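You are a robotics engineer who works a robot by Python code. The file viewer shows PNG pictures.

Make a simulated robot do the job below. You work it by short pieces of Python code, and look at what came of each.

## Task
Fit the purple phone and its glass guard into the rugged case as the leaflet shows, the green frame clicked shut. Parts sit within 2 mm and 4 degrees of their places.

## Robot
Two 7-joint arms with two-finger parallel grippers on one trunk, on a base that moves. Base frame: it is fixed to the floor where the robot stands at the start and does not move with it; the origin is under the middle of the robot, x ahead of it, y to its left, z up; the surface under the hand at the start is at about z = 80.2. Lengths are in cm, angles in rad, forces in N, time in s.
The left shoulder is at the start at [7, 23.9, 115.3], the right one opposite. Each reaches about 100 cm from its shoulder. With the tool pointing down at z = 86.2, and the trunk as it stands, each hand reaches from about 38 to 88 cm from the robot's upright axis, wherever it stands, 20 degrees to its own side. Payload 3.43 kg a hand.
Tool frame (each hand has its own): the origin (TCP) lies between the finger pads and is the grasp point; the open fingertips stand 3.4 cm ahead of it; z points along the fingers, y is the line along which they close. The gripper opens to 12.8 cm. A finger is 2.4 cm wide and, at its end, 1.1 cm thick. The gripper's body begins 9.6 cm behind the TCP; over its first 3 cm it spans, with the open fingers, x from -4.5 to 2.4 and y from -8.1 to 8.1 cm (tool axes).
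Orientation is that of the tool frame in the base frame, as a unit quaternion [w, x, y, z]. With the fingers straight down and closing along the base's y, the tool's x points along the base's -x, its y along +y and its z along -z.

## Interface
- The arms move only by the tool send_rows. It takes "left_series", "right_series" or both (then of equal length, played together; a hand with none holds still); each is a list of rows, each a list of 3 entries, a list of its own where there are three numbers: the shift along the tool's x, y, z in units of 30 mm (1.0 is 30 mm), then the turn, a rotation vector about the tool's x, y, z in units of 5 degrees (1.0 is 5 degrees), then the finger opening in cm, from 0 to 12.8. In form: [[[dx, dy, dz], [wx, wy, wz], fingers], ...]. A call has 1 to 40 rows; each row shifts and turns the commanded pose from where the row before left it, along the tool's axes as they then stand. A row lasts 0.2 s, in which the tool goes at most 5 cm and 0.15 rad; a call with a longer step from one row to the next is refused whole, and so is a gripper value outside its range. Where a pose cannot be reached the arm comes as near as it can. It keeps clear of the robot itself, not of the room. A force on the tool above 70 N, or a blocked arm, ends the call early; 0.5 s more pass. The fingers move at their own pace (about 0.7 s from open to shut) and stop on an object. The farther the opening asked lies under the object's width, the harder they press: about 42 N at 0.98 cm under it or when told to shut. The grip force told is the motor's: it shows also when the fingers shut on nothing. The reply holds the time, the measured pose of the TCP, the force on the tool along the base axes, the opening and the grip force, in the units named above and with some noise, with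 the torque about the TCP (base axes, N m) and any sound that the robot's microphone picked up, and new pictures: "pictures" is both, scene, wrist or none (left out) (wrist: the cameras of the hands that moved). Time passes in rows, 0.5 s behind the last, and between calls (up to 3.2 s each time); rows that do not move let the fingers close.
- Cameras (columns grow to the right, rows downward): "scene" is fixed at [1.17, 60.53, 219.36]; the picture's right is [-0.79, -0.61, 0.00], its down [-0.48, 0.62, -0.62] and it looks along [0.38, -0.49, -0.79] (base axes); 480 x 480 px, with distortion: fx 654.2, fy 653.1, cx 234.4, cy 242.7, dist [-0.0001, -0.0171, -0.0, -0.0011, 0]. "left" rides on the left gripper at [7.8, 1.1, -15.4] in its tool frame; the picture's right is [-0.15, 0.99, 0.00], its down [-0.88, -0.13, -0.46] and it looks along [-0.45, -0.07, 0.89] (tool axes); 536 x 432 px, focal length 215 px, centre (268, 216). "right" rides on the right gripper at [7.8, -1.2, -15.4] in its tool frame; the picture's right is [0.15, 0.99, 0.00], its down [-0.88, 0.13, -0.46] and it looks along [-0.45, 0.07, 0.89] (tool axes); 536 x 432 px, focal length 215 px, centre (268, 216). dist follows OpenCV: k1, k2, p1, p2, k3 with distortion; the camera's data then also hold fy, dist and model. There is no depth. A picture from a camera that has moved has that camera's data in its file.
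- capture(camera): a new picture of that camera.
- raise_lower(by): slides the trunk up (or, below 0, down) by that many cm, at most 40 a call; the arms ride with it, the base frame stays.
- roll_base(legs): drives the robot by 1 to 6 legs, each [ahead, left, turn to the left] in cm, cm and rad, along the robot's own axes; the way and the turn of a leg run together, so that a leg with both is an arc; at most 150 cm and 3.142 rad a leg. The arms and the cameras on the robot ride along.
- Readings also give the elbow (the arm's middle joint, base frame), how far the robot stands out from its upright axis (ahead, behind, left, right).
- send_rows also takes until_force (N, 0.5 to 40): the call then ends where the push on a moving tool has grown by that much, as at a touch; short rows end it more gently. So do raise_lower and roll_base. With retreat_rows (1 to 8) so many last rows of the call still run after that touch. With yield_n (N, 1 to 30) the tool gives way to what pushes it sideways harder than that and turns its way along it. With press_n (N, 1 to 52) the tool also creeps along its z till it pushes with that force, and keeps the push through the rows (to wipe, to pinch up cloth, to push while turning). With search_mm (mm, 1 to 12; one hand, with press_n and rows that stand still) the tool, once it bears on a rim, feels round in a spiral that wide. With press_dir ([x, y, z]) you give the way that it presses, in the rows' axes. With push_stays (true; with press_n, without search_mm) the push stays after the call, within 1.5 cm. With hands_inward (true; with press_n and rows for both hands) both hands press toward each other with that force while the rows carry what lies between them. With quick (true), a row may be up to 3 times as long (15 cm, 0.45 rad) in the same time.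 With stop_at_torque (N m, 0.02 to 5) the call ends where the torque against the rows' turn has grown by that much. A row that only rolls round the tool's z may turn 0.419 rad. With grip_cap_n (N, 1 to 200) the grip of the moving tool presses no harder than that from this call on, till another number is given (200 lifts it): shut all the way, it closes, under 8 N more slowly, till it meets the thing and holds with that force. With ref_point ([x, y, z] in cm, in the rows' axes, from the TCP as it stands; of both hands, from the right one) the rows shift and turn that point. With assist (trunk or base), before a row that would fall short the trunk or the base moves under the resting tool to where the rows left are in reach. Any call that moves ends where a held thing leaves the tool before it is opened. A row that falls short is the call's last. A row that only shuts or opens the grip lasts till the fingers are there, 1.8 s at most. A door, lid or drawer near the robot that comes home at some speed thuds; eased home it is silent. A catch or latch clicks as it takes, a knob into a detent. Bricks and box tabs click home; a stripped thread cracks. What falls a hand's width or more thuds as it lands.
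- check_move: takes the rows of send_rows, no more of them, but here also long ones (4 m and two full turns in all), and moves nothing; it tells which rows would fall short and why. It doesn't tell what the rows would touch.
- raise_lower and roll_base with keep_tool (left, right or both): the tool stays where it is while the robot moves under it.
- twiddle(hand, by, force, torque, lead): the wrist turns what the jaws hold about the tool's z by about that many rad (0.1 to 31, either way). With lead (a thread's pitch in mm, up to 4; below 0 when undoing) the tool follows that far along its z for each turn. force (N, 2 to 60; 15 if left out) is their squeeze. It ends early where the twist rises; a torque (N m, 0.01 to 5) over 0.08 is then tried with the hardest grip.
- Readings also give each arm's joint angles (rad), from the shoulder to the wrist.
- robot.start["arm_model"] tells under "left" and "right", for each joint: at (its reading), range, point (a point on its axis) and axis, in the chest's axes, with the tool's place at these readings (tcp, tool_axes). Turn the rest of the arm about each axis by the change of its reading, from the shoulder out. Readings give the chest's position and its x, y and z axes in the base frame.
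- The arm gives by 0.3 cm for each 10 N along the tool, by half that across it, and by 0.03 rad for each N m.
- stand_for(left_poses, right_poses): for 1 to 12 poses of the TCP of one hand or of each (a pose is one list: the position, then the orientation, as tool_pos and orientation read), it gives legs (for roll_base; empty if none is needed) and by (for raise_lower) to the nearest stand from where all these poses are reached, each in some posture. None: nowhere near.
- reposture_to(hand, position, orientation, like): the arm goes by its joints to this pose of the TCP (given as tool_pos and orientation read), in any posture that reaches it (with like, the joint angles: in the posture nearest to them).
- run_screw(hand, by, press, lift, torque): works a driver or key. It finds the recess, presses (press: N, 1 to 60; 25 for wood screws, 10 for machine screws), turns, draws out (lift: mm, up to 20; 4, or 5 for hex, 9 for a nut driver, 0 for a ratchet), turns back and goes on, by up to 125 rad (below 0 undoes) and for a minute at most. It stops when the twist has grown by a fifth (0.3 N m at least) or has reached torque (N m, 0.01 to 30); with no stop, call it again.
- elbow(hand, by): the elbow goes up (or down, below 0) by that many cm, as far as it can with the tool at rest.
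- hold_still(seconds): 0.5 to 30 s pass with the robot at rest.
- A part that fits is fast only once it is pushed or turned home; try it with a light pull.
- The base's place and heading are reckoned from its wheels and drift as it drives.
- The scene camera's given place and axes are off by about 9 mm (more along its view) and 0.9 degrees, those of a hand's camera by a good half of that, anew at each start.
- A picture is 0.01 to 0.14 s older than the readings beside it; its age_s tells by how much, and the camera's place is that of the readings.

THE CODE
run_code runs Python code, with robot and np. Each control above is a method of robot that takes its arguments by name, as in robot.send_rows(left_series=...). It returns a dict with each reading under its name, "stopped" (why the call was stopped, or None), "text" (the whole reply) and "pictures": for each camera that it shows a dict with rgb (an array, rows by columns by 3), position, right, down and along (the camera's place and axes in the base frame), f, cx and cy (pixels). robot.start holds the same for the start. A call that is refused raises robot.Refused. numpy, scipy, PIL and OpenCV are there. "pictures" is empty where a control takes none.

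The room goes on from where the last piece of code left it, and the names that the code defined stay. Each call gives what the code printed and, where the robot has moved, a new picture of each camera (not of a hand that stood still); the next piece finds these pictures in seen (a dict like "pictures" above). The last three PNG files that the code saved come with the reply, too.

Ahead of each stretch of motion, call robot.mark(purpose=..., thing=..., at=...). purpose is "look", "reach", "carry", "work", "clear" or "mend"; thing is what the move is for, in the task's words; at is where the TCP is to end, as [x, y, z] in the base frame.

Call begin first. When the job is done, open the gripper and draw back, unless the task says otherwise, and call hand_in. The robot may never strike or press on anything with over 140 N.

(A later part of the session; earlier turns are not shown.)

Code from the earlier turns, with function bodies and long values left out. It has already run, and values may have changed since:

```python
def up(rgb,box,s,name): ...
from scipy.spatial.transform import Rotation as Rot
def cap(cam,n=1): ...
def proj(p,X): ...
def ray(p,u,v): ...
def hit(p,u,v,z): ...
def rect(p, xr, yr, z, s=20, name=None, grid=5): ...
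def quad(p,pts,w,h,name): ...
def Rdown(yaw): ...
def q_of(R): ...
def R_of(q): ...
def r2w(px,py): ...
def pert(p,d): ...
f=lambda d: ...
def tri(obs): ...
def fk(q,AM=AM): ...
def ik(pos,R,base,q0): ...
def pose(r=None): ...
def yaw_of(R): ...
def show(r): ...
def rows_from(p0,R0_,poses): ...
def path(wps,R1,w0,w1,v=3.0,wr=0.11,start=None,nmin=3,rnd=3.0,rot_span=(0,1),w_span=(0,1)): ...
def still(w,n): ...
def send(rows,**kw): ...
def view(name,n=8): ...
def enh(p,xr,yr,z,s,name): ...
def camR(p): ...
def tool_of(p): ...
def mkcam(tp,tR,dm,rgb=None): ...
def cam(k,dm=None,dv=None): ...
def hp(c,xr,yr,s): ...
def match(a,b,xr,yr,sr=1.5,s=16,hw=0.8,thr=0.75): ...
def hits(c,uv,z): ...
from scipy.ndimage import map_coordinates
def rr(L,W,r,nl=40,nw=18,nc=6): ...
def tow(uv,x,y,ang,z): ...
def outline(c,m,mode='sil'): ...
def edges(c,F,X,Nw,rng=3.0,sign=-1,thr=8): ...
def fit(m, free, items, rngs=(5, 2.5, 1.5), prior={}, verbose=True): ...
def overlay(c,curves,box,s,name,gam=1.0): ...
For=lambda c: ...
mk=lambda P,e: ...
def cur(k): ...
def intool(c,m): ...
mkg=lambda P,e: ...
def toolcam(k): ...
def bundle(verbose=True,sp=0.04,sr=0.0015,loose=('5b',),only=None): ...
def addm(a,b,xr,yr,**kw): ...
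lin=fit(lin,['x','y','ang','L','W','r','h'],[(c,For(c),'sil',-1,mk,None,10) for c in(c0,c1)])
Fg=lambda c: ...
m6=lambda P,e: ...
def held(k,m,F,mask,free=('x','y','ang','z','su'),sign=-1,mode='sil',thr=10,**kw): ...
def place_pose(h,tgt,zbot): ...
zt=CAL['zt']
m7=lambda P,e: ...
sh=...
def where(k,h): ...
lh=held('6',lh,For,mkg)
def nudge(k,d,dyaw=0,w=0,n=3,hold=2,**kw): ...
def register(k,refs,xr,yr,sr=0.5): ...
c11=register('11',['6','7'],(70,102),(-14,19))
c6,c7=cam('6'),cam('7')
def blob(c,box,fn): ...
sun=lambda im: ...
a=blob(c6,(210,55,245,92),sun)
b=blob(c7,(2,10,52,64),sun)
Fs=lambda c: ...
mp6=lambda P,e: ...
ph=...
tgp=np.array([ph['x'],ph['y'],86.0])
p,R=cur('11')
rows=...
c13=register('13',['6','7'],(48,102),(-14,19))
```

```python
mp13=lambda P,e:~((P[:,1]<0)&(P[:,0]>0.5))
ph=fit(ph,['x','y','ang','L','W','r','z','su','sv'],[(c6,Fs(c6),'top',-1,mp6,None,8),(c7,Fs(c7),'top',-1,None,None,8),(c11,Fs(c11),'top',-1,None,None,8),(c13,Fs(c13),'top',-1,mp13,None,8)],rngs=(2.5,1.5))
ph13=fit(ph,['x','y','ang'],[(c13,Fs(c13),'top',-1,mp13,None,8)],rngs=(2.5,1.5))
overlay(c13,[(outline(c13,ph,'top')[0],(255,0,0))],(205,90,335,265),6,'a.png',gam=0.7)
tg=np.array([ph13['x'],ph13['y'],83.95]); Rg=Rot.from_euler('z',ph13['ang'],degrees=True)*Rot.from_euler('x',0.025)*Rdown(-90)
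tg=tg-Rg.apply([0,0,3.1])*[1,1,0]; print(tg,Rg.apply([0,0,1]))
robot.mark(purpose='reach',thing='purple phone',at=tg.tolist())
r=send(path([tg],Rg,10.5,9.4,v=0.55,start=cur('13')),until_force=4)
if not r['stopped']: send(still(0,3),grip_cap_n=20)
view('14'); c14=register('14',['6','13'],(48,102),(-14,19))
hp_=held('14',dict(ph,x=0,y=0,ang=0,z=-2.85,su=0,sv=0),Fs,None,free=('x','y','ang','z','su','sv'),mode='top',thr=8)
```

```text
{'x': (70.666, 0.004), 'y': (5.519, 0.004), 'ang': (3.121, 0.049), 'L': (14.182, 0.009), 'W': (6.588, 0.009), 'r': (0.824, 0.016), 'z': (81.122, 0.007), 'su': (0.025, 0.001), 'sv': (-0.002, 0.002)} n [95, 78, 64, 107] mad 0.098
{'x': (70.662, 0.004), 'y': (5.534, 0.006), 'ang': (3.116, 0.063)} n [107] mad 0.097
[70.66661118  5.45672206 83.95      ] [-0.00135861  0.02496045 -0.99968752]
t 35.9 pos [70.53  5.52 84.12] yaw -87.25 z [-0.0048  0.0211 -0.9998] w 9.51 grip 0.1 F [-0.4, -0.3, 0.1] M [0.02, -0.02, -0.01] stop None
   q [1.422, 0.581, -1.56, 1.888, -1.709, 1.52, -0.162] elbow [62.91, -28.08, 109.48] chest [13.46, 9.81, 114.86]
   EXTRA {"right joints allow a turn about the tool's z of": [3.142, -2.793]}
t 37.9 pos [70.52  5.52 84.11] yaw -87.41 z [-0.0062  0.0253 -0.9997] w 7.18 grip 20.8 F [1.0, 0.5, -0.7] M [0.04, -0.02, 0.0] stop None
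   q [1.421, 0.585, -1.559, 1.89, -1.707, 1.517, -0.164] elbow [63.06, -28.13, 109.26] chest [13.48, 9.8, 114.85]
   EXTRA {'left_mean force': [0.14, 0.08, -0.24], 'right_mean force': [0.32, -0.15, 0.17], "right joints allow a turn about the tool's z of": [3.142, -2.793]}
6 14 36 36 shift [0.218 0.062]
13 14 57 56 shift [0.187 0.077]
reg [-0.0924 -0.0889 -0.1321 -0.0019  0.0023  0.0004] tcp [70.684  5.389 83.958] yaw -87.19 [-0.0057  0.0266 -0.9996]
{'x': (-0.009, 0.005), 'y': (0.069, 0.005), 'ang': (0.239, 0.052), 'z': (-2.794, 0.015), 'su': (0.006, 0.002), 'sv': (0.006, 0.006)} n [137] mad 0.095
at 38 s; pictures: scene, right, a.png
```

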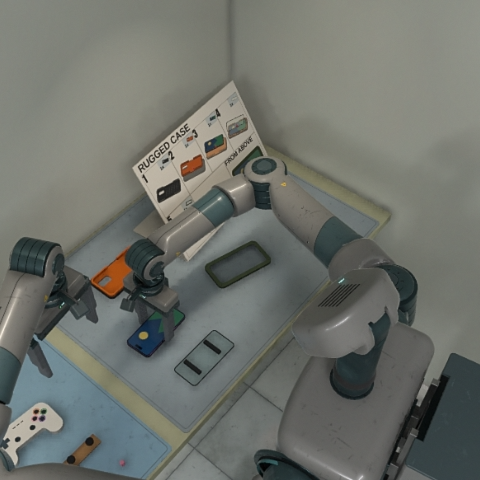

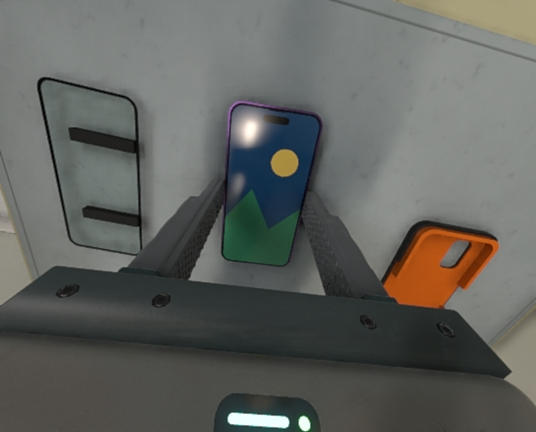

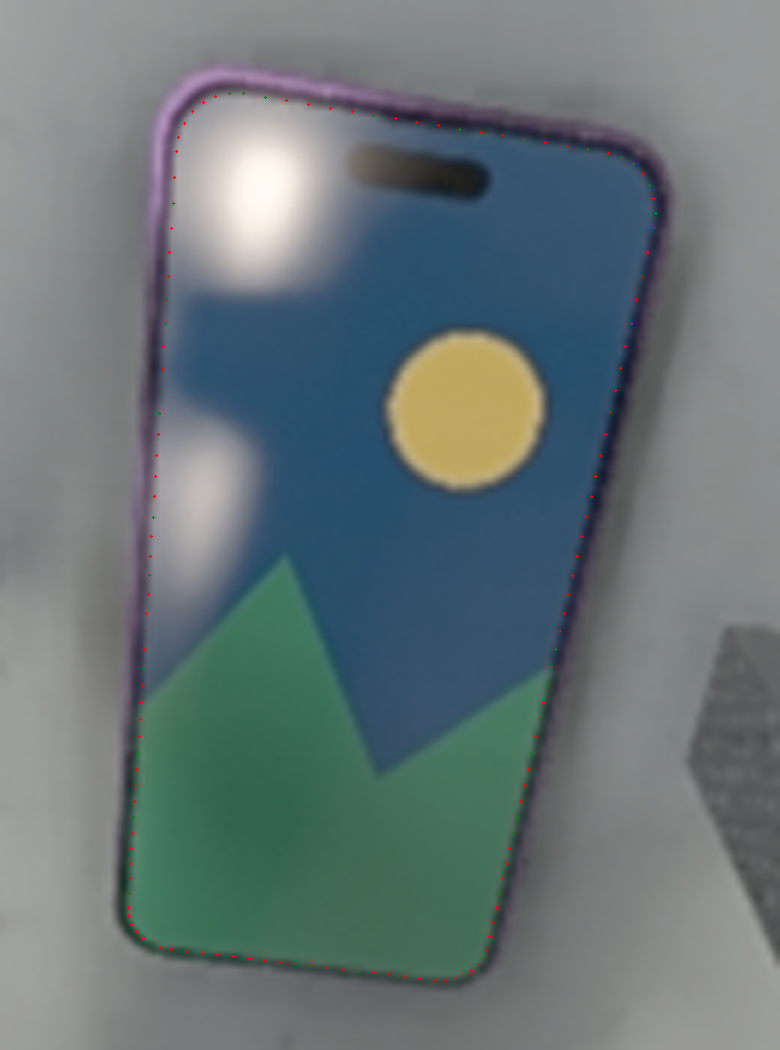

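```python
Fr=lambda c:c['rgb'][...,0].astype(float)
c12=cam('12')
lo_=fit(dict(lin,x=89.75,y=-1.95,ang=0,z=zt+0.2),['x','y','ang','L','W','r'],[(c12,For(c12),'top',-1,mkg,None,10)],rngs=(3,2,1.5))
li_=fit(dict(lo_,L=14.8,W=7.25,r=0.8),['x','y','ang','L','W','r'],[(c12,Fr(c12),'top',1,mkg,None,3)],rngs=(2,1.5))
h_=fit(dict(lo_,u0=5.12,v0=1.41,L=3.55,W=2.12,r=0.72,h=0.2),['x','y','L','W'],[(c12,For(c12),'hole',1,None,None,10)])
s_=fit(sh,['x','y','ang'],[(c12,Fg(c12),'sil',1,lambda P,e:P[:,0]>4,None,10)],rngs=(2,1.5))
T=dict(x=li_['x'],y=li_['y'],ang=li_['ang'])
tg,Rg=place_pose(hp_,T,81.5+0.8+1.2); print(tg)
p,R=cur('14')
robot.mark(purpose='carry',thing='purple phone',at=[tg[0],tg[1],84.15])
rows=path([p+[0,0,5],tg+[0,0,2.7],tg],Rg,0,0,v=2.0,start=(p,R),rnd=3.5,rot_span=(.15,.8))
send(rows+still(0,4)); view('15'); c15=register('15',['6','7','12'],(70,102),(-14,19))
hp_=held('15',hp_,Fs,None,free=('x','y','ang','z','su','sv'),mode='top',thr=8,rngs=(2,1.5))
print(where('15',hp_),T)
overlay(c15,[(outline(c15,dict(li_),'top')[0],(0,255,0)),(outline(c15,dict(lo_),'top')[0],(0,255,0))],(195,85,345,280),6,'a.png',gam=0.7)
```

```text
{'x': (89.742, 0.004), 'y': (-1.89, 0.007), 'ang': (-0.011, 0.046), 'L': (15.672, 0.015), 'W': (8.148, 0.009), 'r': (1.225, 0.024)} n [96] mad 0.098
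{'x': (89.743, 0.004), 'y': (-1.903, 0.006), 'ang': (0.027, 0.047), 'L': (14.799, 0.014), 'W': (7.254, 0.009), 'r': (1.05, 0.022)} n [96] mad 0.06
{'x': (89.74, 0.003), 'y': (-1.938, 0.004), 'L': (3.52, 0.008), 'W': (2.089, 0.006)} n [140] mad 0.013
{'x': (89.738, 0.017), 'y': (-1.969, 0.005), 'ang': (0.114, 0.154)} n [46] mad 0.126
[89.75237671 -1.97209129 86.29353125]
t 42.8 pos [89.73 -1.82 86.34] yaw -89.84 z [-0.0014  0.0014 -1.    ] w 7.18 grip 20.2 F [-1.0, 0.5, -2.0] M [0.02, 0.02, -0.01] stop None
   q [1.475, 0.508, -1.515, 1.21, -1.653, 1.546, -0.724] elbow [64.52, -24.94, 111.59] chest [13.46, 9.71, 114.97]
   EXTRA {'left_mean force': [-0.05, 0.09, 0.19], 'right_mean force': [-0.42, -0.08, -1.94], "right joints allow a turn about the tool's z of": [3.665, -2.269]}
6 15 19 19 shift [0.077 0.073]
7 15 33 33 shift [0.05  0.052]
12 15 27 27 shift [0.054 0.061]
reg [-0.0701 -0.0622 -0.1011 -0.0002 -0.0002 -0.0007] tcp [89.7   -1.913 86.318] yaw -89.80 [-0.0026  0.0021 -1.    ]
{'x': (-0.013, 0.005), 'y': (0.071, 0.005), 'ang': (0.248, 0.048), 'z': (-2.8, 0.015), 'su': (0.006, 0.002), 'sv': (0.011, 0.006)} n [135] mad 0.091
[89.67995475 -1.83598194 83.51822419  0.44372735] {'x': 89.74344403389878, 'y': -1.902598275914429, 'ang': 0.026643229527550837}
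at 43 s; pictures: scene, right, a.png
```

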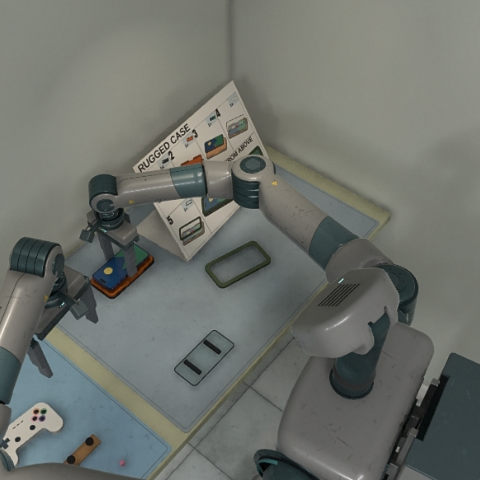

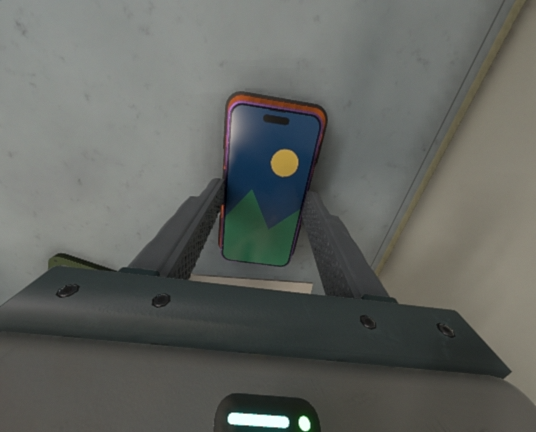

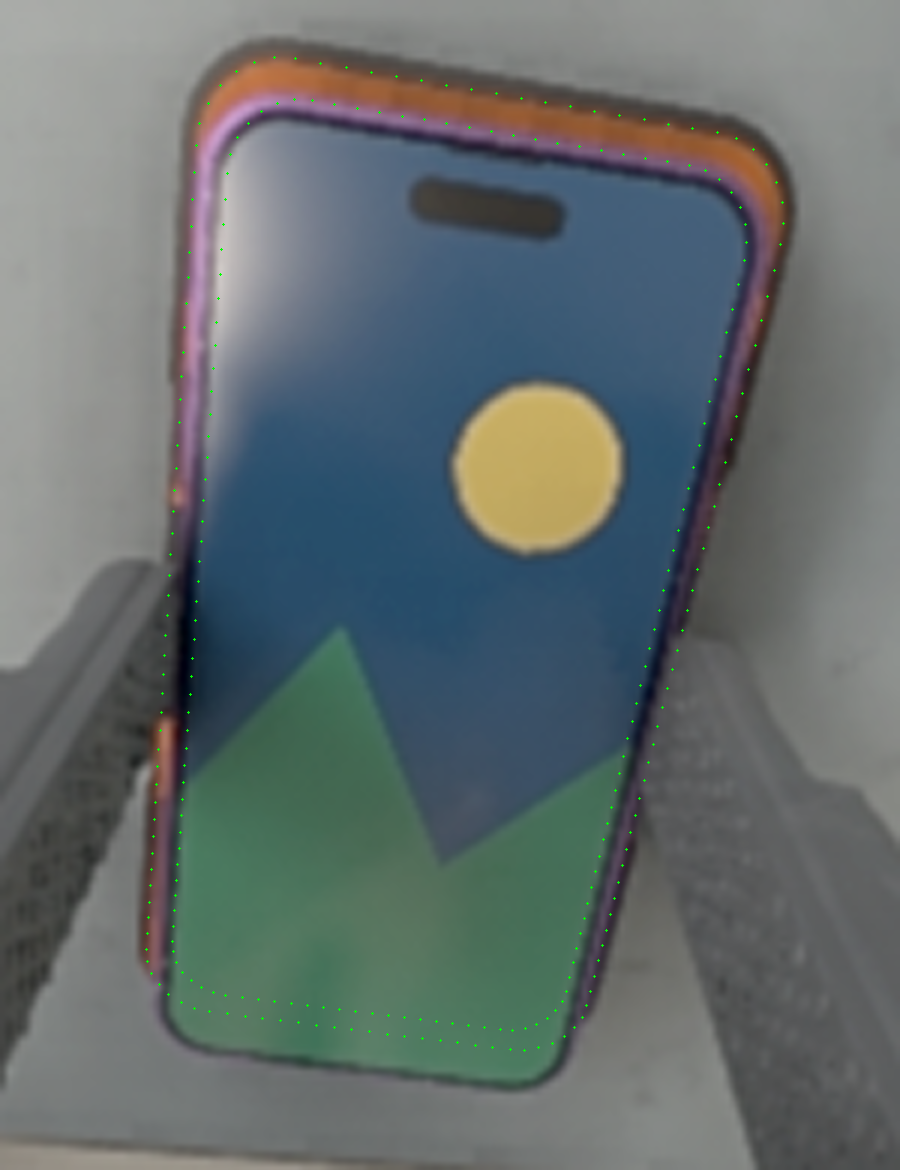

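```python
T['y']=-1.93; e=where('15',hp_)
nudge('15',[(T['x']-e[0])*0.5,(T['y']-e[1])*0.5,-1.05],(T['ang']-e[3])*0.6,n=5,hold=3,until_force=3)
view('16'); c16=register('16',['6','7','12'],(70,102),(-14,19)); print(where('16',hp_),T)
```

```text
t 44.6 pos [89.72 -1.87 85.4 ] yaw -90.40 z [-0.0057  0.     -1.    ] w 7.18 grip 20.7 F [0.4, 0.1, -1.5] M [0.03, 0.01, -0.05] stop None
   q [1.463, 0.503, -1.518, 1.196, -1.66, 1.532, -0.724] elbow [64.43, -24.68, 110.87] chest [13.46, 9.71, 114.97]
   EXTRA {'left_mean force': [0.2, -0.1, -0.38], 'right_mean force': [0.24, -0.08, -1.51], "right joints allow a turn about the tool's z of": [3.665, -2.269]}
6 16 16 16 shift [ 0.063 -0.052]
7 16 31 31 shift [ 0.079 -0.027]
12 16 25 25 shift [ 0.076 -0.044]
reg [-0.0592  0.0404  0.0782  0.0004  0.0007  0.0002] tcp [89.852 -1.986 85.275] yaw -90.34 [-0.0033  0.0017 -1.    ]
[89.83058221 -1.91046039 82.47509378 -0.08728522] {'x': 89.74344403389878, 'y': -1.93, 'ang': 0.026643229527550837}
at 45 s; pictures: scene, right
```

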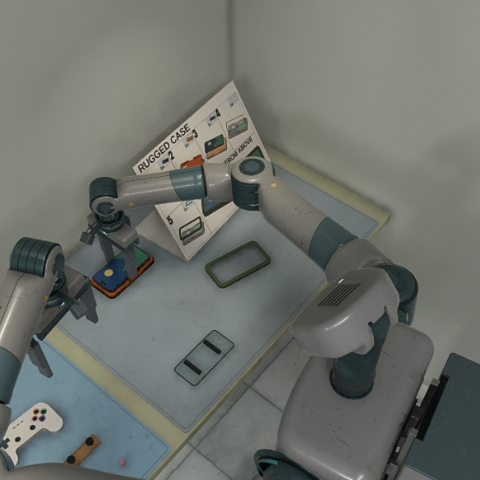

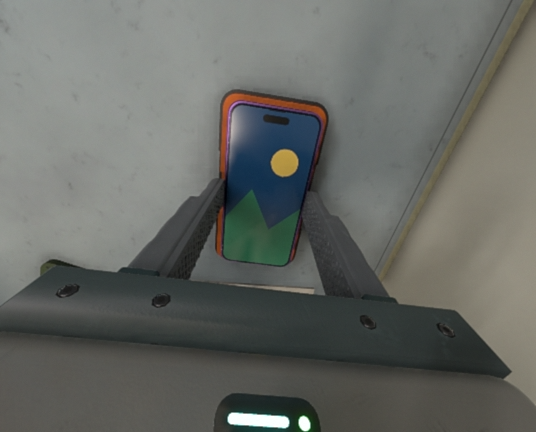

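```python
p,R=cur('16')
poses=[(p+[-0.05,-0.01,-z],R,0) for z in np.arange(0.05,1.4,0.1)]
send(rows_from(p,R,poses),until_force=5)
view('17'); c17=register('17',['6','7','12'],(70,102),(-14,19)); h2=held('17',hp_,Fs,None,free=('x','y','ang','z','su','sv'),mode='top',thr=8,rngs=(2,1.5)); print(where('17',h2),T)
overlay(c17,[(outline(c17,dict(li_),'top')[0],(0,255,0)),(outline(c17,dict(lo_),'top')[0],(0,255,0))],(195,85,345,280),6,'a.png',gam=0.7)
```

```text
t 48.3 pos [89.81 -1.7  84.31] yaw -90.40 z [-0.0057  0.     -1.    ] w 7.18 grip 20.9 F [0.4, -0.6, -1.5] M [0.0, -0.01, -0.02] stop stopped in row 14 (right hand): the force on the tool changed by as much as was asked; the commanded pose now lies on the row's line, as far along as the tool got
   q [1.449, 0.503, -1.522, 1.194, -1.667, 1.518, -0.724] elbow [64.43, -24.59, 110.28] chest [13.46, 9.7, 114.97]
   EXTRA {"right joints allow a turn about the tool's z of": [3.665, -2.269], 'stopped in row 14 (right hand)': "the force on the tool changed by as much as was asked; the commanded pose now lies on the row's line, as far along as the tool got"}
6 17 19 19 shift [-0.024 -0.026]
7 17 32 32 shift [-0.03  -0.005]
12 17 24 24 shift [-0.027 -0.018]
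reg [ 0.0346  0.0118  0.0341  0.0011 -0.0004  0.0016] tcp [89.768 -1.937 84.22 ] yaw -90.36 [-0.0031  0.0024 -1.    ]
{'x': (-0.01, 0.005), 'y': (0.071, 0.005), 'ang': (0.259, 0.048), 'z': (-2.788, 0.015), 'su': (0.0, 0.002), 'sv': (0.014, 0.006)} n [135] mad 0.099
[89.74992647 -1.85862153 81.43244846 -0.10486138] {'x': 89.74344403389878, 'y': -1.93, 'ang': 0.026643229527550837}
at 48 s; pictures: scene, right, a.png
```

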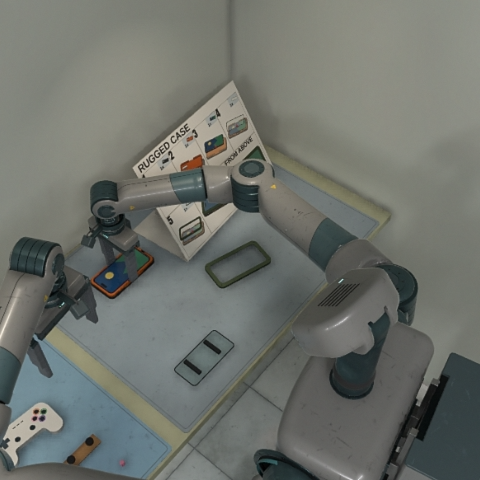

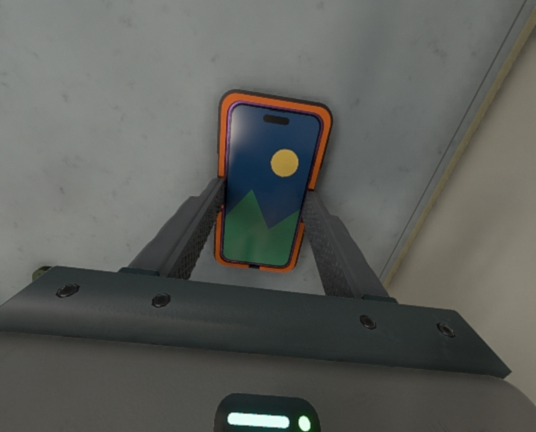

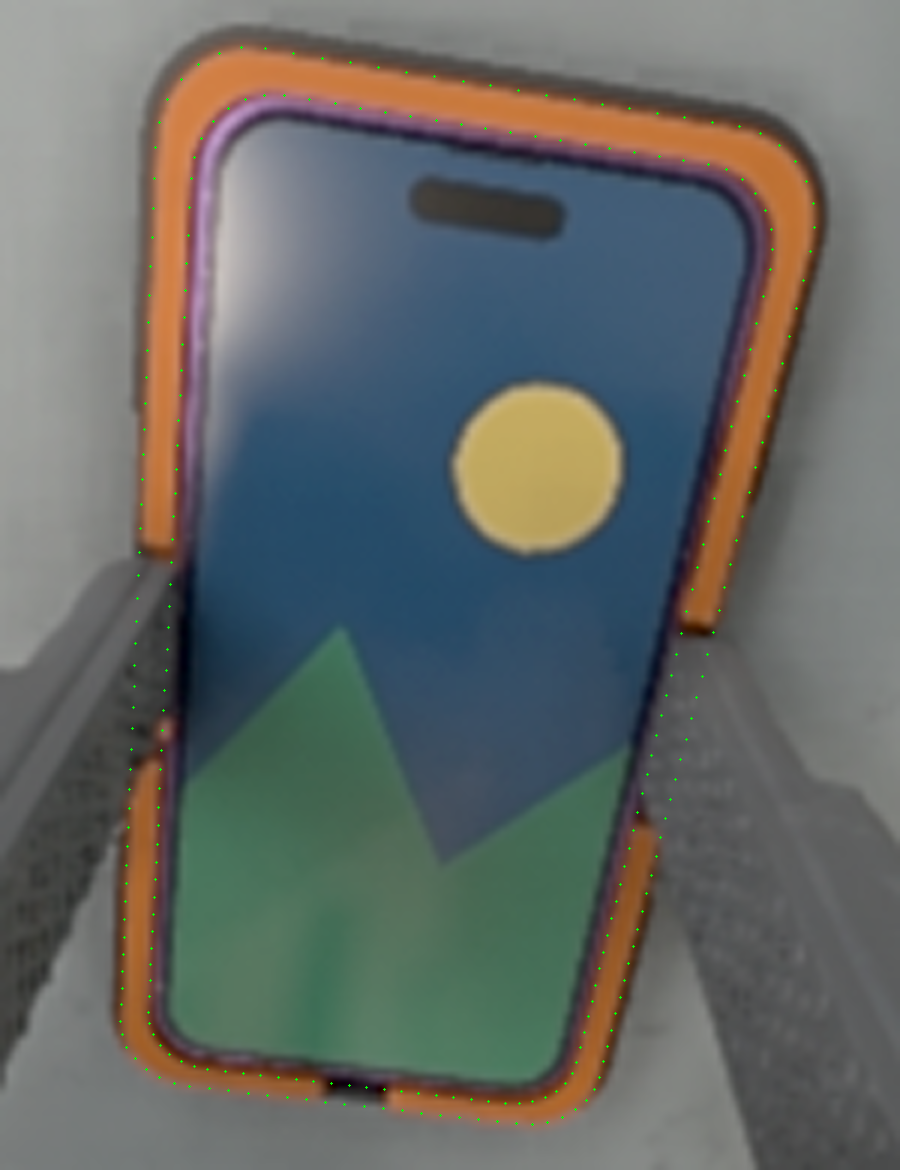

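```python
robot.mark(purpose='work',thing='purple phone',at=[89.77,-1.94,84.1])
nudge('17',[0,0,-0.42],0,n=3,hold=2)
view('18'); c18=register('18',['6','7','12'],(70,102),(-14,19)); h2=held('18',hp_,Fs,None,free=('x','y','ang','z','su','sv'),mode='top',thr=8,rngs=(2,1.5)); print(where('18',h2),T)
# glass: fit the centre line of its dark border
def edges(c,F,X,Nw,rng=3.0,sign=-1,thr=8):
    from scipy.ndimage import gaussian_filter1d
    uv=proj(c,X); T_=np.cross([0,0,1.],Nw); t=proj(c,X+T_*0.02)-uv; t/=np.linalg.norm(t,axis=1)[:,None]
    n=np.c_[t[:,1],-t[:,0]]; n*=np.sign(((proj(c,X+Nw*0.02)-uv)*n).sum(1))[:,None]
    ss=np.arange(-rng-2.5,rng+2.51,0.05); prof=0
    for o in(-1,0,1):
        Q=uv[:,None]+n[:,None]*ss[None,:,None]+t[:,None]*o; prof=prof+map_coordinates(F,[Q[...,1],Q[...,0]],order=3,mode='nearest')/3
    if sign=='line': g=gaussian_filter1d(prof,14,axis=1,order=2,truncate=6)*400
    else:
        g=gaussian_filter1d(prof,10,axis=1,order=1)*20; g=np.abs(g) if sign==0 else sign*g
    g[:,np.abs(ss)>rng]=-1e9; k=g.argmax(1); ok=(g.max(1)>thr)&(np.abs(ss[k])<rng-0.15)
    ok&=(uv[:,0]>4)&(uv[:,1]>4)&(uv[:,0]<F.shape[1]-5)&(uv[:,1]<F.shape[0]-5)
    return uv+n*ss[k][:,None],n,ok
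gl=dict(x=56.4,y=4.3,ang=-1.2,L=14.3,W=6.8,r=0.9,z=81.1,h=0,su=0,sv=0)
nb=lambda P,e:~((P[:,1]>0)&(np.abs(np.abs(P[:,0])-3.4)<0.9))
its=[(c6,Fg(c6),'top','line',lambda P,e:nb(P,e)&(P[:,0]<7),None,8),(c13,Fg(c13),'top','line',lambda P,e:nb(P,e)&~((e[:,0]>105)&(e[:,1]>198)),None,8),(c14,Fg(c14),'top','line',nb,None,8)]
gl=fit(gl,['x','y','ang','L','W','r','z','su','sv'],its)
gl=fit(dict(gl,su=0,sv=0),['x','y','ang','L','W','r','z'],its,rngs=(2,1.5))
overlay(c14,[(outline(c14,gl,'top')[0],(255,0,0))],(25,70,160,265),6,'a.png',gam=0.7)
```

```text
t 49.4 pos [89.82 -1.7  84.3 ] yaw -90.32 z [-0.0014  0.0042 -1.    ] w 7.18 grip 20.5 F [0.1, -1.2, 5.9] M [0.01, 0.05, 0.04] stop None
   q [1.447, 0.499, -1.522, 1.187, -1.667, 1.517, -0.73] elbow [64.52, -24.75, 110.19] chest [13.41, 9.76, 114.88]
   EXTRA {'left_mean force': [-0.12, 0.19, 0.32], 'right_mean force': [-0.6, -1.49, 5.82], "right joints allow a turn about the tool's z of": [3.665, -2.269]}
6 18 18 18 shift [-0.019 -0.024]
7 18 30 30 shift [-0.022 -0.004]
12 18 25 25 shift [-0.018 -0.017]
reg [ 0.0293  0.0156  0.0322  0.0003 -0.0004  0.0017] tcp [89.778 -1.925 84.215] yaw -90.25 [-0.0031  0.002  -1.    ]
{'x': (-0.011, 0.005), 'y': (0.071, 0.005), 'ang': (0.27, 0.048), 'z': (-2.787, 0.015), 'su': (0.0, 0.002), 'sv': (0.015, 0.006)} n [134] mad 0.096
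[89.75918128 -1.84837253 81.42798588  0.02101058] {'x': 89.74344403389878, 'y': -1.93, 'ang': 0.026643229527550837}
{'x': (56.432, 0.017), 'y': (4.21, 0.008), 'ang': (-1.453, 0.09), 'L': (14.316, 0.014), 'W': (6.725, 0.025), 'r': (0.858, 0.016), 'z': (81.004, 0.023), 'su': (0.004, 0.002), 'sv': (-0.003, 0.005)} n [108, 101, 130] mad 0.048
{'x': (56.415, 0.015), 'y': (4.21, 0.008), 'ang': (-1.292, 0.03), 'L': (14.306, 0.014), 'W': (6.75, 0.008), 'r': (0.858, 0.017), 'z': (80.983, 0.02)} n [108, 101, 130] mad 0.05
at 49 s; pictures: scene, a.png
```

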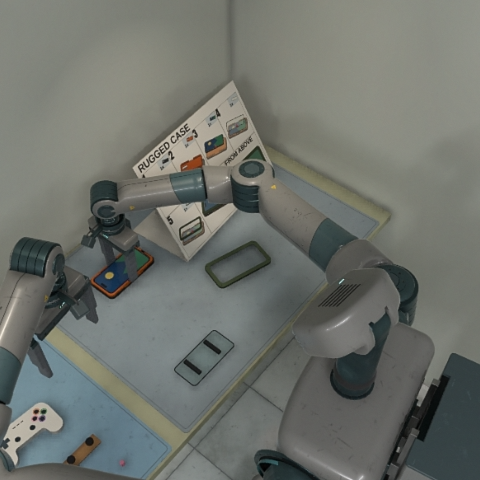

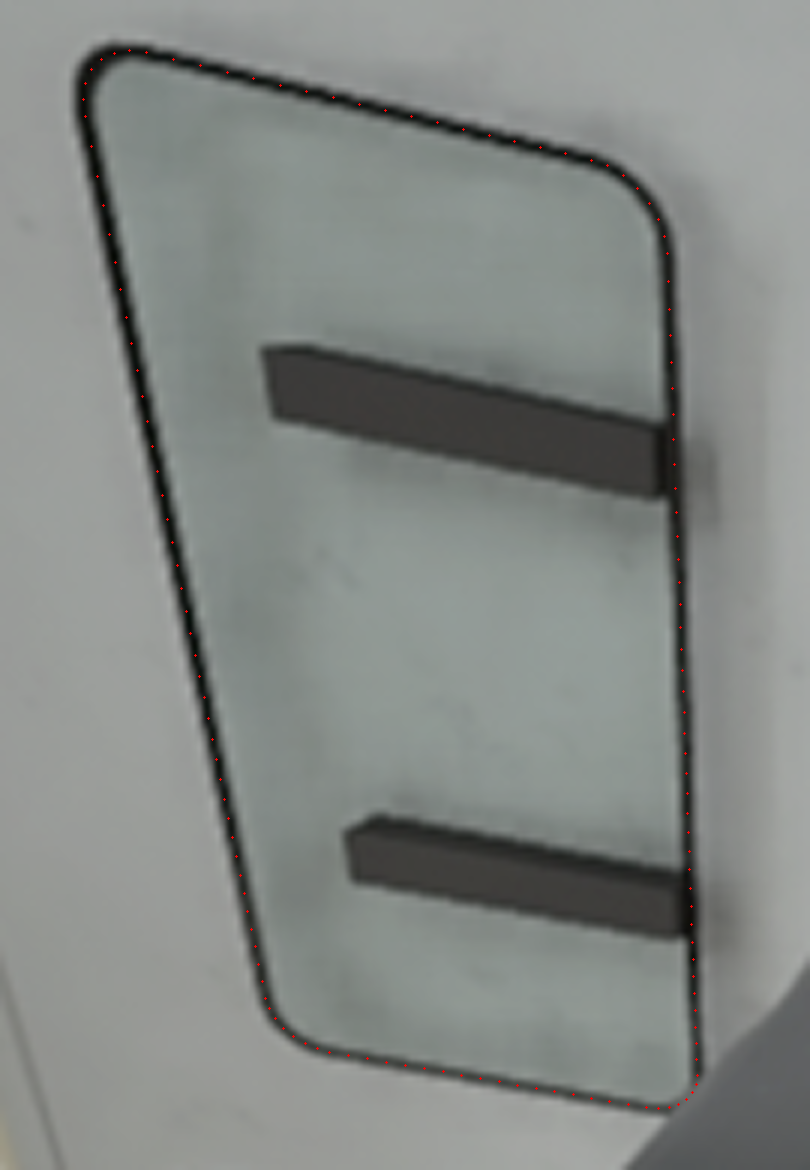

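```python
p,R=cur('18')
robot.mark(purpose='clear',thing='purple phone',at=(p+[0,0,3]).tolist())
send(rows_from(p-[0,0,.38],R,[(p-[0,0,.15],R,0),(p,R,0),(p+[0,0,.05],R,8.2),(p+[0,0,.15],R,10.5)]))
view('19'); c19=register('19',['6','7','12'],(70,102),(-14,19))
tgg=np.array([gl['x'],gl['y'],85.8])
rows=path([p+[0,0,5.0],tgg+[0,0,3.0],tgg],Rdown(-90+gl['ang']),10.5,10.5,v=2.6,start=cur('19'),rnd=3.5,rot_span=(.2,.8))
ck=robot.check_move(right_series=rows)['text']; print(len(rows),ck)
if ck.startswith('every'):
    robot.mark(purpose='reach',thing='glass guard',at=[gl['x'],gl['y'],84.0])
    send(rows+still(10.5,2)); view('20'); c20=register('20',['6','13','14'],(46,85),(-14,19))
```

```text
t 50.7 pos [89.81 -1.66 84.34] yaw -90.32 z [-0.0014 -0.0042 -1.    ] w 10.45 grip 0.1 F [-0.7, 0.1, -0.6] M [0.03, -0.02, 0.03] stop None
   q [1.449, 0.499, -1.524, 1.192, -1.669, 1.52, -0.724] elbow [64.52, -24.75, 110.19] chest [13.55, 9.78, 114.82]
   EXTRA {"right joints allow a turn about the tool's z of": [3.665, -2.269]}
6 19 23 23 shift [0.155 0.003]
7 19 29 29 shift [0.129 0.011]
12 19 24 23 shift [0.135 0.016]
reg [-0.1322 -0.0148 -0.0617  0.0002  0.0003  0.0005] tcp [89.769 -1.877 84.239] yaw -90.21 [-0.0033 -0.0016 -1.    ]
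24 every row is in reach
t 56.1 pos [56.31  4.39 85.88] yaw -91.30 z [ 0.0029  0.0056 -1.    ] w 10.45 grip 0.1 F [0.4, 0.8, 0.3] M [0.01, 0.04, 0.02] stop None
   q [1.401, 0.6, -1.545, 2.334, -1.73, 1.614, 0.328] elbow [62.71, -28.95, 108.53] chest [13.42, 9.86, 114.8]
   EXTRA {'left_mean force': [0.1, -0.09, 0.02], 'right_mean force': [0.6, -0.36, 0.1], "right joints allow a turn about the tool's z of": [2.618, -3.316]}
6 20 19 19 shift [-0.085 -0.017]
13 20 26 22 shift [-0.086 -0.02 ]
14 20 14 14 shift [-0.088 -0.026]
reg [ 0.0766  0.0183 -0.014   0.0002 -0.0009 -0.0001] tcp [56.467  4.2   85.806] yaw -91.26 [ 0.0043  0.0031 -1.    ]
at 56 s; pictures: scene, right
```

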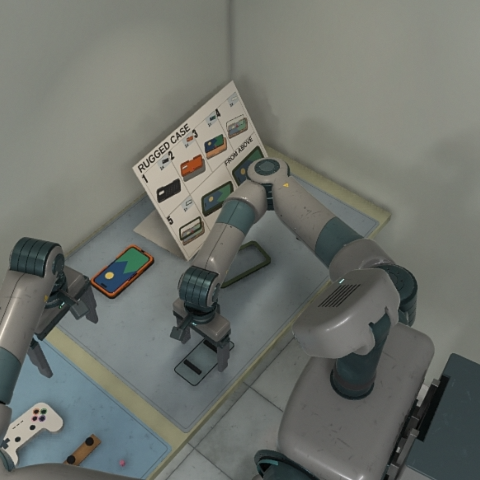

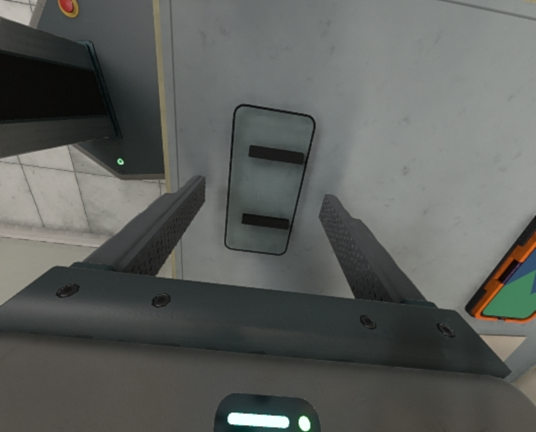

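```python
its.append((c20,Fg(c20),'top','line',nb,None,8))
gl=fit(gl,['x','y','ang','L','W','r','z'],its,rngs=(2,1.5))
gl20=fit(gl,['x','y','ang','z'],its[-1:],rngs=(2,1.5))
overlay(c20,[],(190,90,345,265),6,'a.png',gam=0.7); overlay(c20,[],(456,205,536,335),8,'b.png',gam=0.7)
t=toolcam('2'); m2=lambda P,e:mkg(P,e)
print('view 2 liner in tool frame'); q=fit(dict(lin,x=1.06,y=-1.72,ang=0.25,z=-4.25,su=0,sv=0),['x','y','ang','z','su','sv'],[(t,For(t),'sil',-1,m2,None,10)])
t=toolcam('19'); 
def tipsW(w,tz,hw=1.16): return Rdown(-90).apply([[hw,-w/2,tz],[-hw,-w/2,tz],[hw,w/2,tz],[-hw,w/2,tz]])
t=toolcam('20'); overlay(t,[(tipsW(10.45,3.4),(255,0,0)),(tipsW(10.45,3.1),(0,255,0))],(185,165,345,225),8,'c.png',gam=0.7)
```

```text
{'x': (56.423, 0.003), 'y': (4.212, 0.003), 'ang': (-1.3, 0.026), 'L': (14.301, 0.007), 'W': (6.747, 0.004), 'r': (0.863, 0.013), 'z': (80.993, 0.005)} n [108, 101, 130, 130] mad 0.049
{'x': (56.423, 0.003), 'y': (4.209, 0.005), 'ang': (-1.329, 0.047), 'z': (80.995, 0.01)} n [130] mad 0.046
view 2 liner in tool frame
{'x': (1.184, 0.007), 'y': (-1.74, 0.006), 'ang': (0.165, 0.061), 'z': (-4.029, 0.017), 'su': (-0.009, 0.002), 'sv': (-0.141, 0.006)} n [100] mad 0.12
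at 56 s; pictures: a.png, b.png, c.png
```

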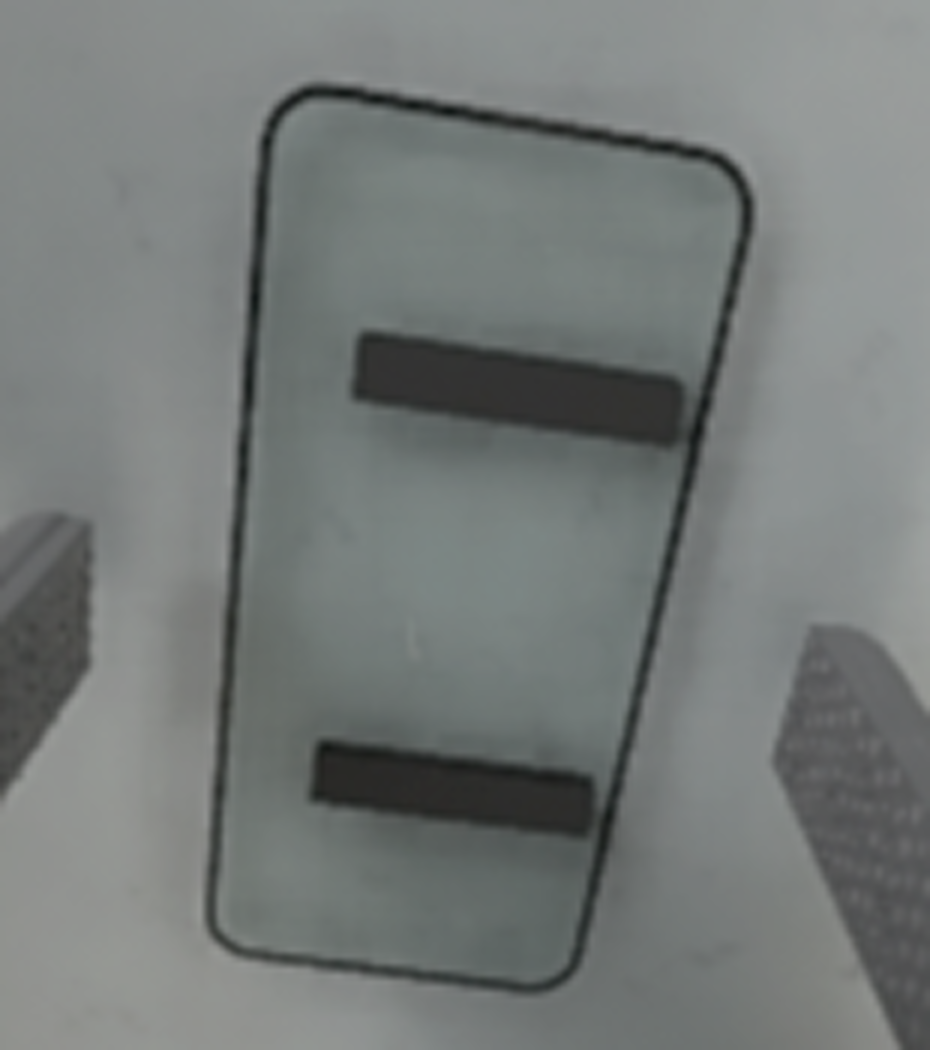

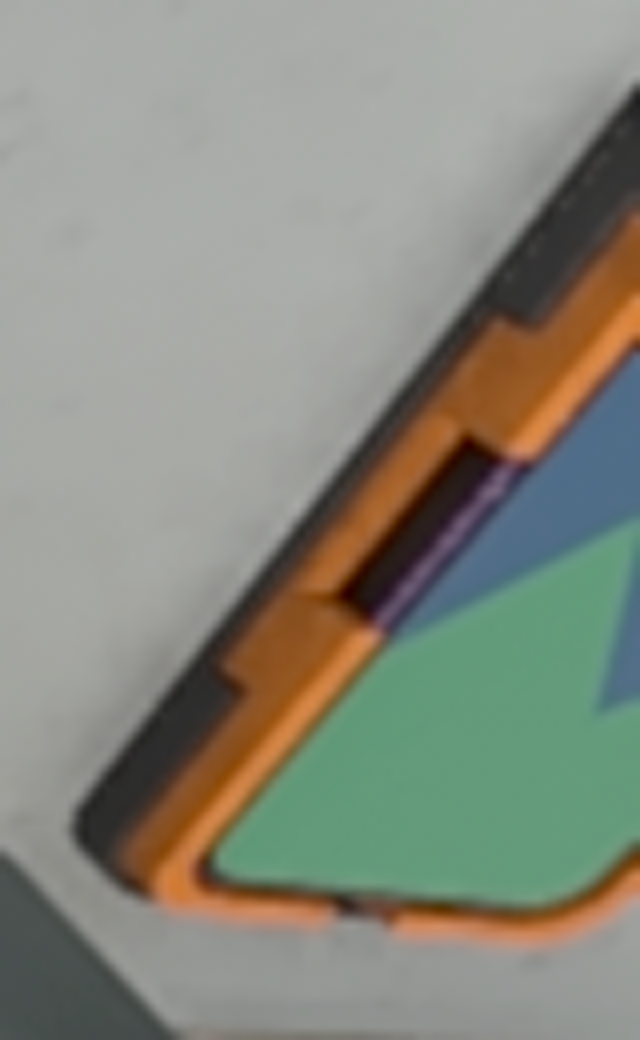

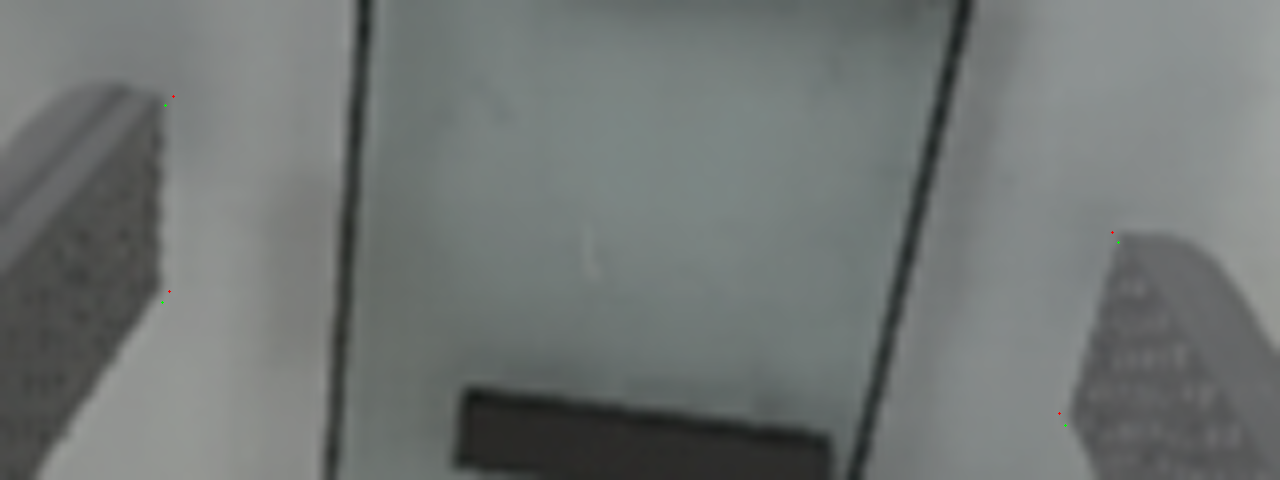

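```python
tg=np.array([gl['x'],gl['y'],84.02]); Rg=Rdown(-90+gl['ang'])
robot.mark(purpose='reach',thing='glass guard',at=tg.tolist())
r=send(path([tg],Rg,10.5,8.6,v=0.5,start=cur('20'))+still(8.6,1),until_force=4)
view('21'); c21=register('21',['20','13','14'],(46,85),(-14,19))
if not r['stopped'] and abs(c21['tp'][2]-84.02)<0.12:
    send(still(0,4),grip_cap_n=7)
    view('22'); c22=register('22',['20','13','14'],(46,85),(-14,19))
    mg=lambda P,e:nb(P,e)&(np.abs(P[:,0])>2.2)
    hg=held('22',dict(gl,x=0,y=0,ang=0,z=-3.0),Fg,mg,free=('x','y','ang','z','su','sv'),mode='top',sign='line',thr=8)
    overlay(c22,[],(190,90,345,280),6,'a.png',gam=0.7)
```

```text
t 57.9 pos [56.31  4.57 84.18] yaw -91.30 z [ 0.      0.0028 -1.    ] w 8.8 grip 0.1 F [0.0, -0.2, -0.4] M [0.0, -0.03, 0.01] stop None
   q [1.368, 0.602, -1.566, 2.323, -1.773, 1.6, 0.318] elbow [62.94, -28.82, 107.67] chest [13.42, 9.86, 114.8]
   EXTRA {"right joints allow a turn about the tool's z of": [2.793, -3.316]}
20 21 65 59 shift [0.058 0.035]
13 21 22 16 shift [0.052 0.041]
14 21 10 10 shift [0.042 0.016]
reg [-0.0466 -0.0392 -0.0665  0.0005 -0.0023 -0.0001] tcp [56.428  4.194 84.004] yaw -91.26 [ 0.0008  0.0029 -1.    ]
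t 60.1 pos [56.28  4.52 84.19] yaw -91.13 z [ 0.  0. -1.] w 6.94 grip 8.4 F [0.6, -0.5, -0.2] M [-0.03, -0.05, 0.01] stop None
   q [1.377, 0.6, -1.58, 2.321, -1.772, 1.593, 0.321] elbow [62.46, -28.92, 107.67] chest [13.42, 9.75, 114.97]
   EXTRA {'left_mean force': [0.06, -0.34, 0.23], 'right_mean force': [-0.06, -0.08, -0.05], "right joints allow a turn about the tool's z of": [2.793, -3.316]}
20 22 62 62 shift [0.073 0.193]
13 22 19 19 shift [0.063 0.203]
14 22 8 8 shift [0.052 0.195]
reg [ 0.0036 -0.1843 -0.1389 -0.0012 -0.001  -0.002 ] tcp [56.402  4.147 83.999] yaw -91.30 [ 0.0004 -0.0009 -1.    ]
{'x': (-0.009, 0.005), 'y': (0.047, 0.004), 'ang': (0.049, 0.046), 'z': (-2.968, 0.015), 'su': (0.0, 0.002), 'sv': (0.005, 0.005)} n [102] mad 0.05
at 60 s; pictures: scene, right, a.png
```

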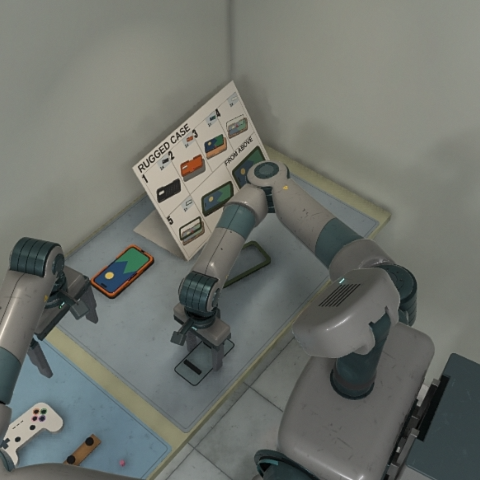

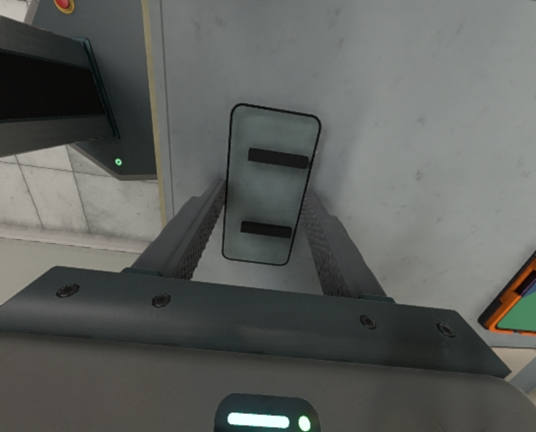

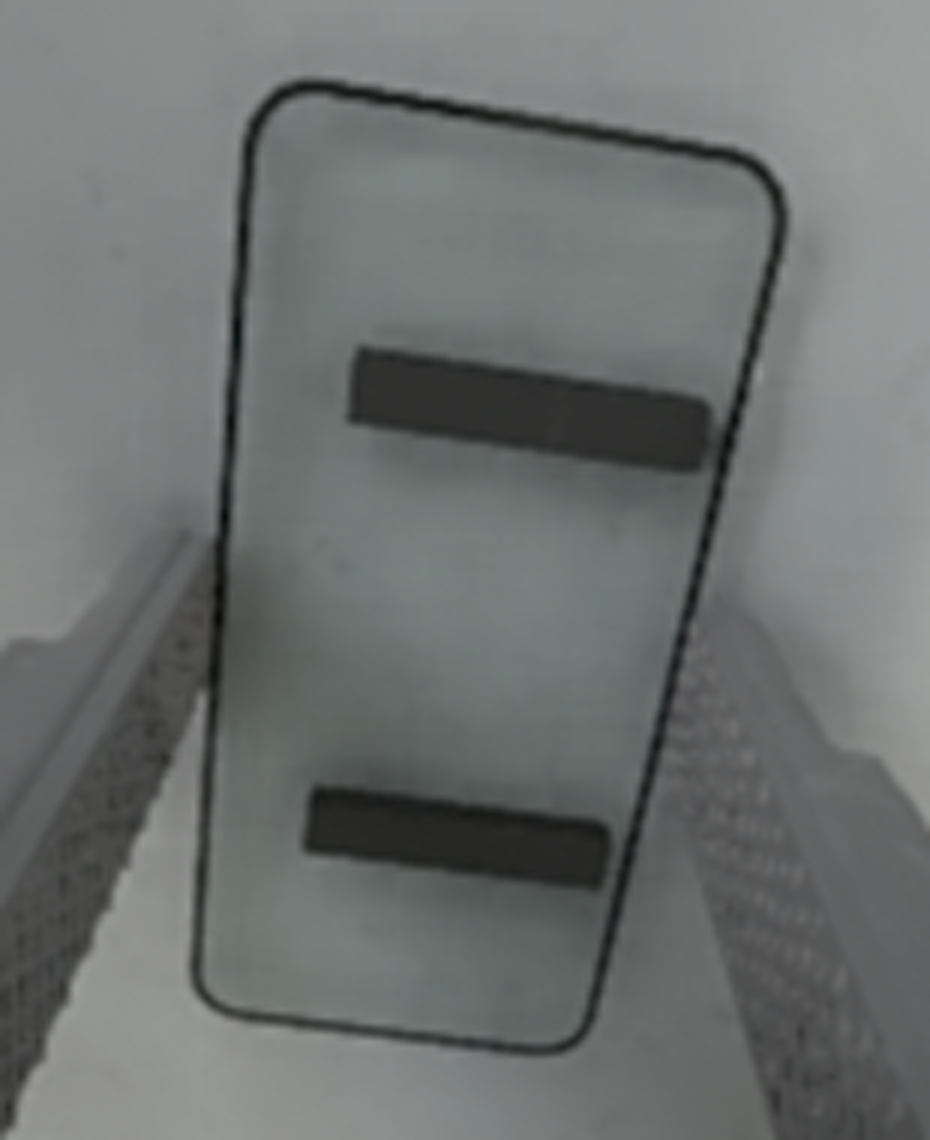

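```python
ph19=fit(dict(ph,x=89.76,y=-1.86,ang=0,z=81.43,su=0,sv=0),['x','y','ang','z','su'],[(c19,Fs(c19),'top',-1,None,None,8)],rngs=(2.5,1.5))
li19=fit(li_,['x','y','ang'],[(c19,For(c19),'top',1,mkg,None,3)],rngs=(2,1.5))
lo19=fit(lo_,['x','y','ang'],[(c19,For(c19),'top',-1,mkg,None,10)],rngs=(2,1.5))
s19=fit(sh,['x','y','ang'],[(c19,Fg(c19),'sil',1,lambda P,e:P[:,0]>4,None,10)],rngs=(2,1.5))
T=dict(x=ph19['x'],y=ph19['y'],ang=ph19['ang'])
tg,Rg=place_pose(hg,T,81.43+0.45+1.0); print(tg)
p,R=cur('22')
robot.mark(purpose='carry',thing='glass guard',at=[tg[0],tg[1],84.7])
rows=path([p+[0,0,5],tg+[0,0,3],tg],Rg,0,0,v=2.2,start=(p,R),rnd=3.5,rot_span=(.15,.8))
send(rows+still(0,4)); view('23'); c23=register('23',['6','7','12'],(70,102),(-14,19))
overlay(c23,[],(190,85,345,280),6,'a.png',gam=0.7)
hg2=held('23',hg,Fg,mg,free=('x','y','ang','z','su','sv'),mode='top',sign='line',thr=8,rngs=(1.5,1.2))
print(where('23',hg),T)
```

```text
{'x': (89.773, 0.004), 'y': (-1.85, 0.005), 'ang': (0.051, 0.05), 'z': (81.437, 0.016), 'su': (0.006, 0.003)} n [139] mad 0.104
{'x': (89.745, 0.008), 'y': (-1.881, 0.004), 'ang': (-0.047, 0.089)} n [96] mad 0.248
{'x': (89.754, 0.004), 'y': (-1.89, 0.004), 'ang': (-0.029, 0.047)} n [96] mad 0.099
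{'x': (89.742, 0.014), 'y': (-1.953, 0.004), 'ang': (0.074, 0.132)} n [46] mad 0.106
[89.78152999 -1.89675127 85.84750526]
t 66.6 pos [89.63 -1.65 85.8 ] yaw -90.24 z [-0.0014 -0.0014 -1.    ] w 6.94 grip 8.8 F [0.2, -0.2, -0.1] M [-0.05, -0.01, 0.02] stop None
   q [1.461, 0.504, -1.501, 1.208, -1.672, 1.552, -0.716] elbow [64.66, -24.56, 110.81] chest [13.54, 9.77, 114.79]
   EXTRA {'left_mean force': [0.05, 0.01, 0.0], 'right_mean force': [0.07, -0.09, -0.33], "right joints allow a turn about the tool's z of": [3.665, -2.269]}
6 23 21 20 shift [ 0.033 -0.   ]
7 23 30 30 shift [0.042 0.011]
12 23 29 29 shift [0.039 0.002]
reg [-0.038  -0.0056  0.04    0.0003 -0.0001 -0.0002] tcp [89.656 -1.828 85.743] yaw -90.28 [-0.0012 -0.0028 -1.    ]
{'x': (-0.003, 0.007), 'y': (0.09, 0.006), 'ang': (-0.046, 0.067), 'z': (-2.96, 0.018), 'su': (-0.005, 0.003), 'sv': (0.001, 0.005)} n [101] mad 0.088
[89.64358021 -1.78992926 82.77511103 -0.22724491] {'x': 89.77274018250796, 'y': -1.8500803294647226, 'ang': 0.05134085654219876}
at 67 s; pictures: scene, right, a.png
```

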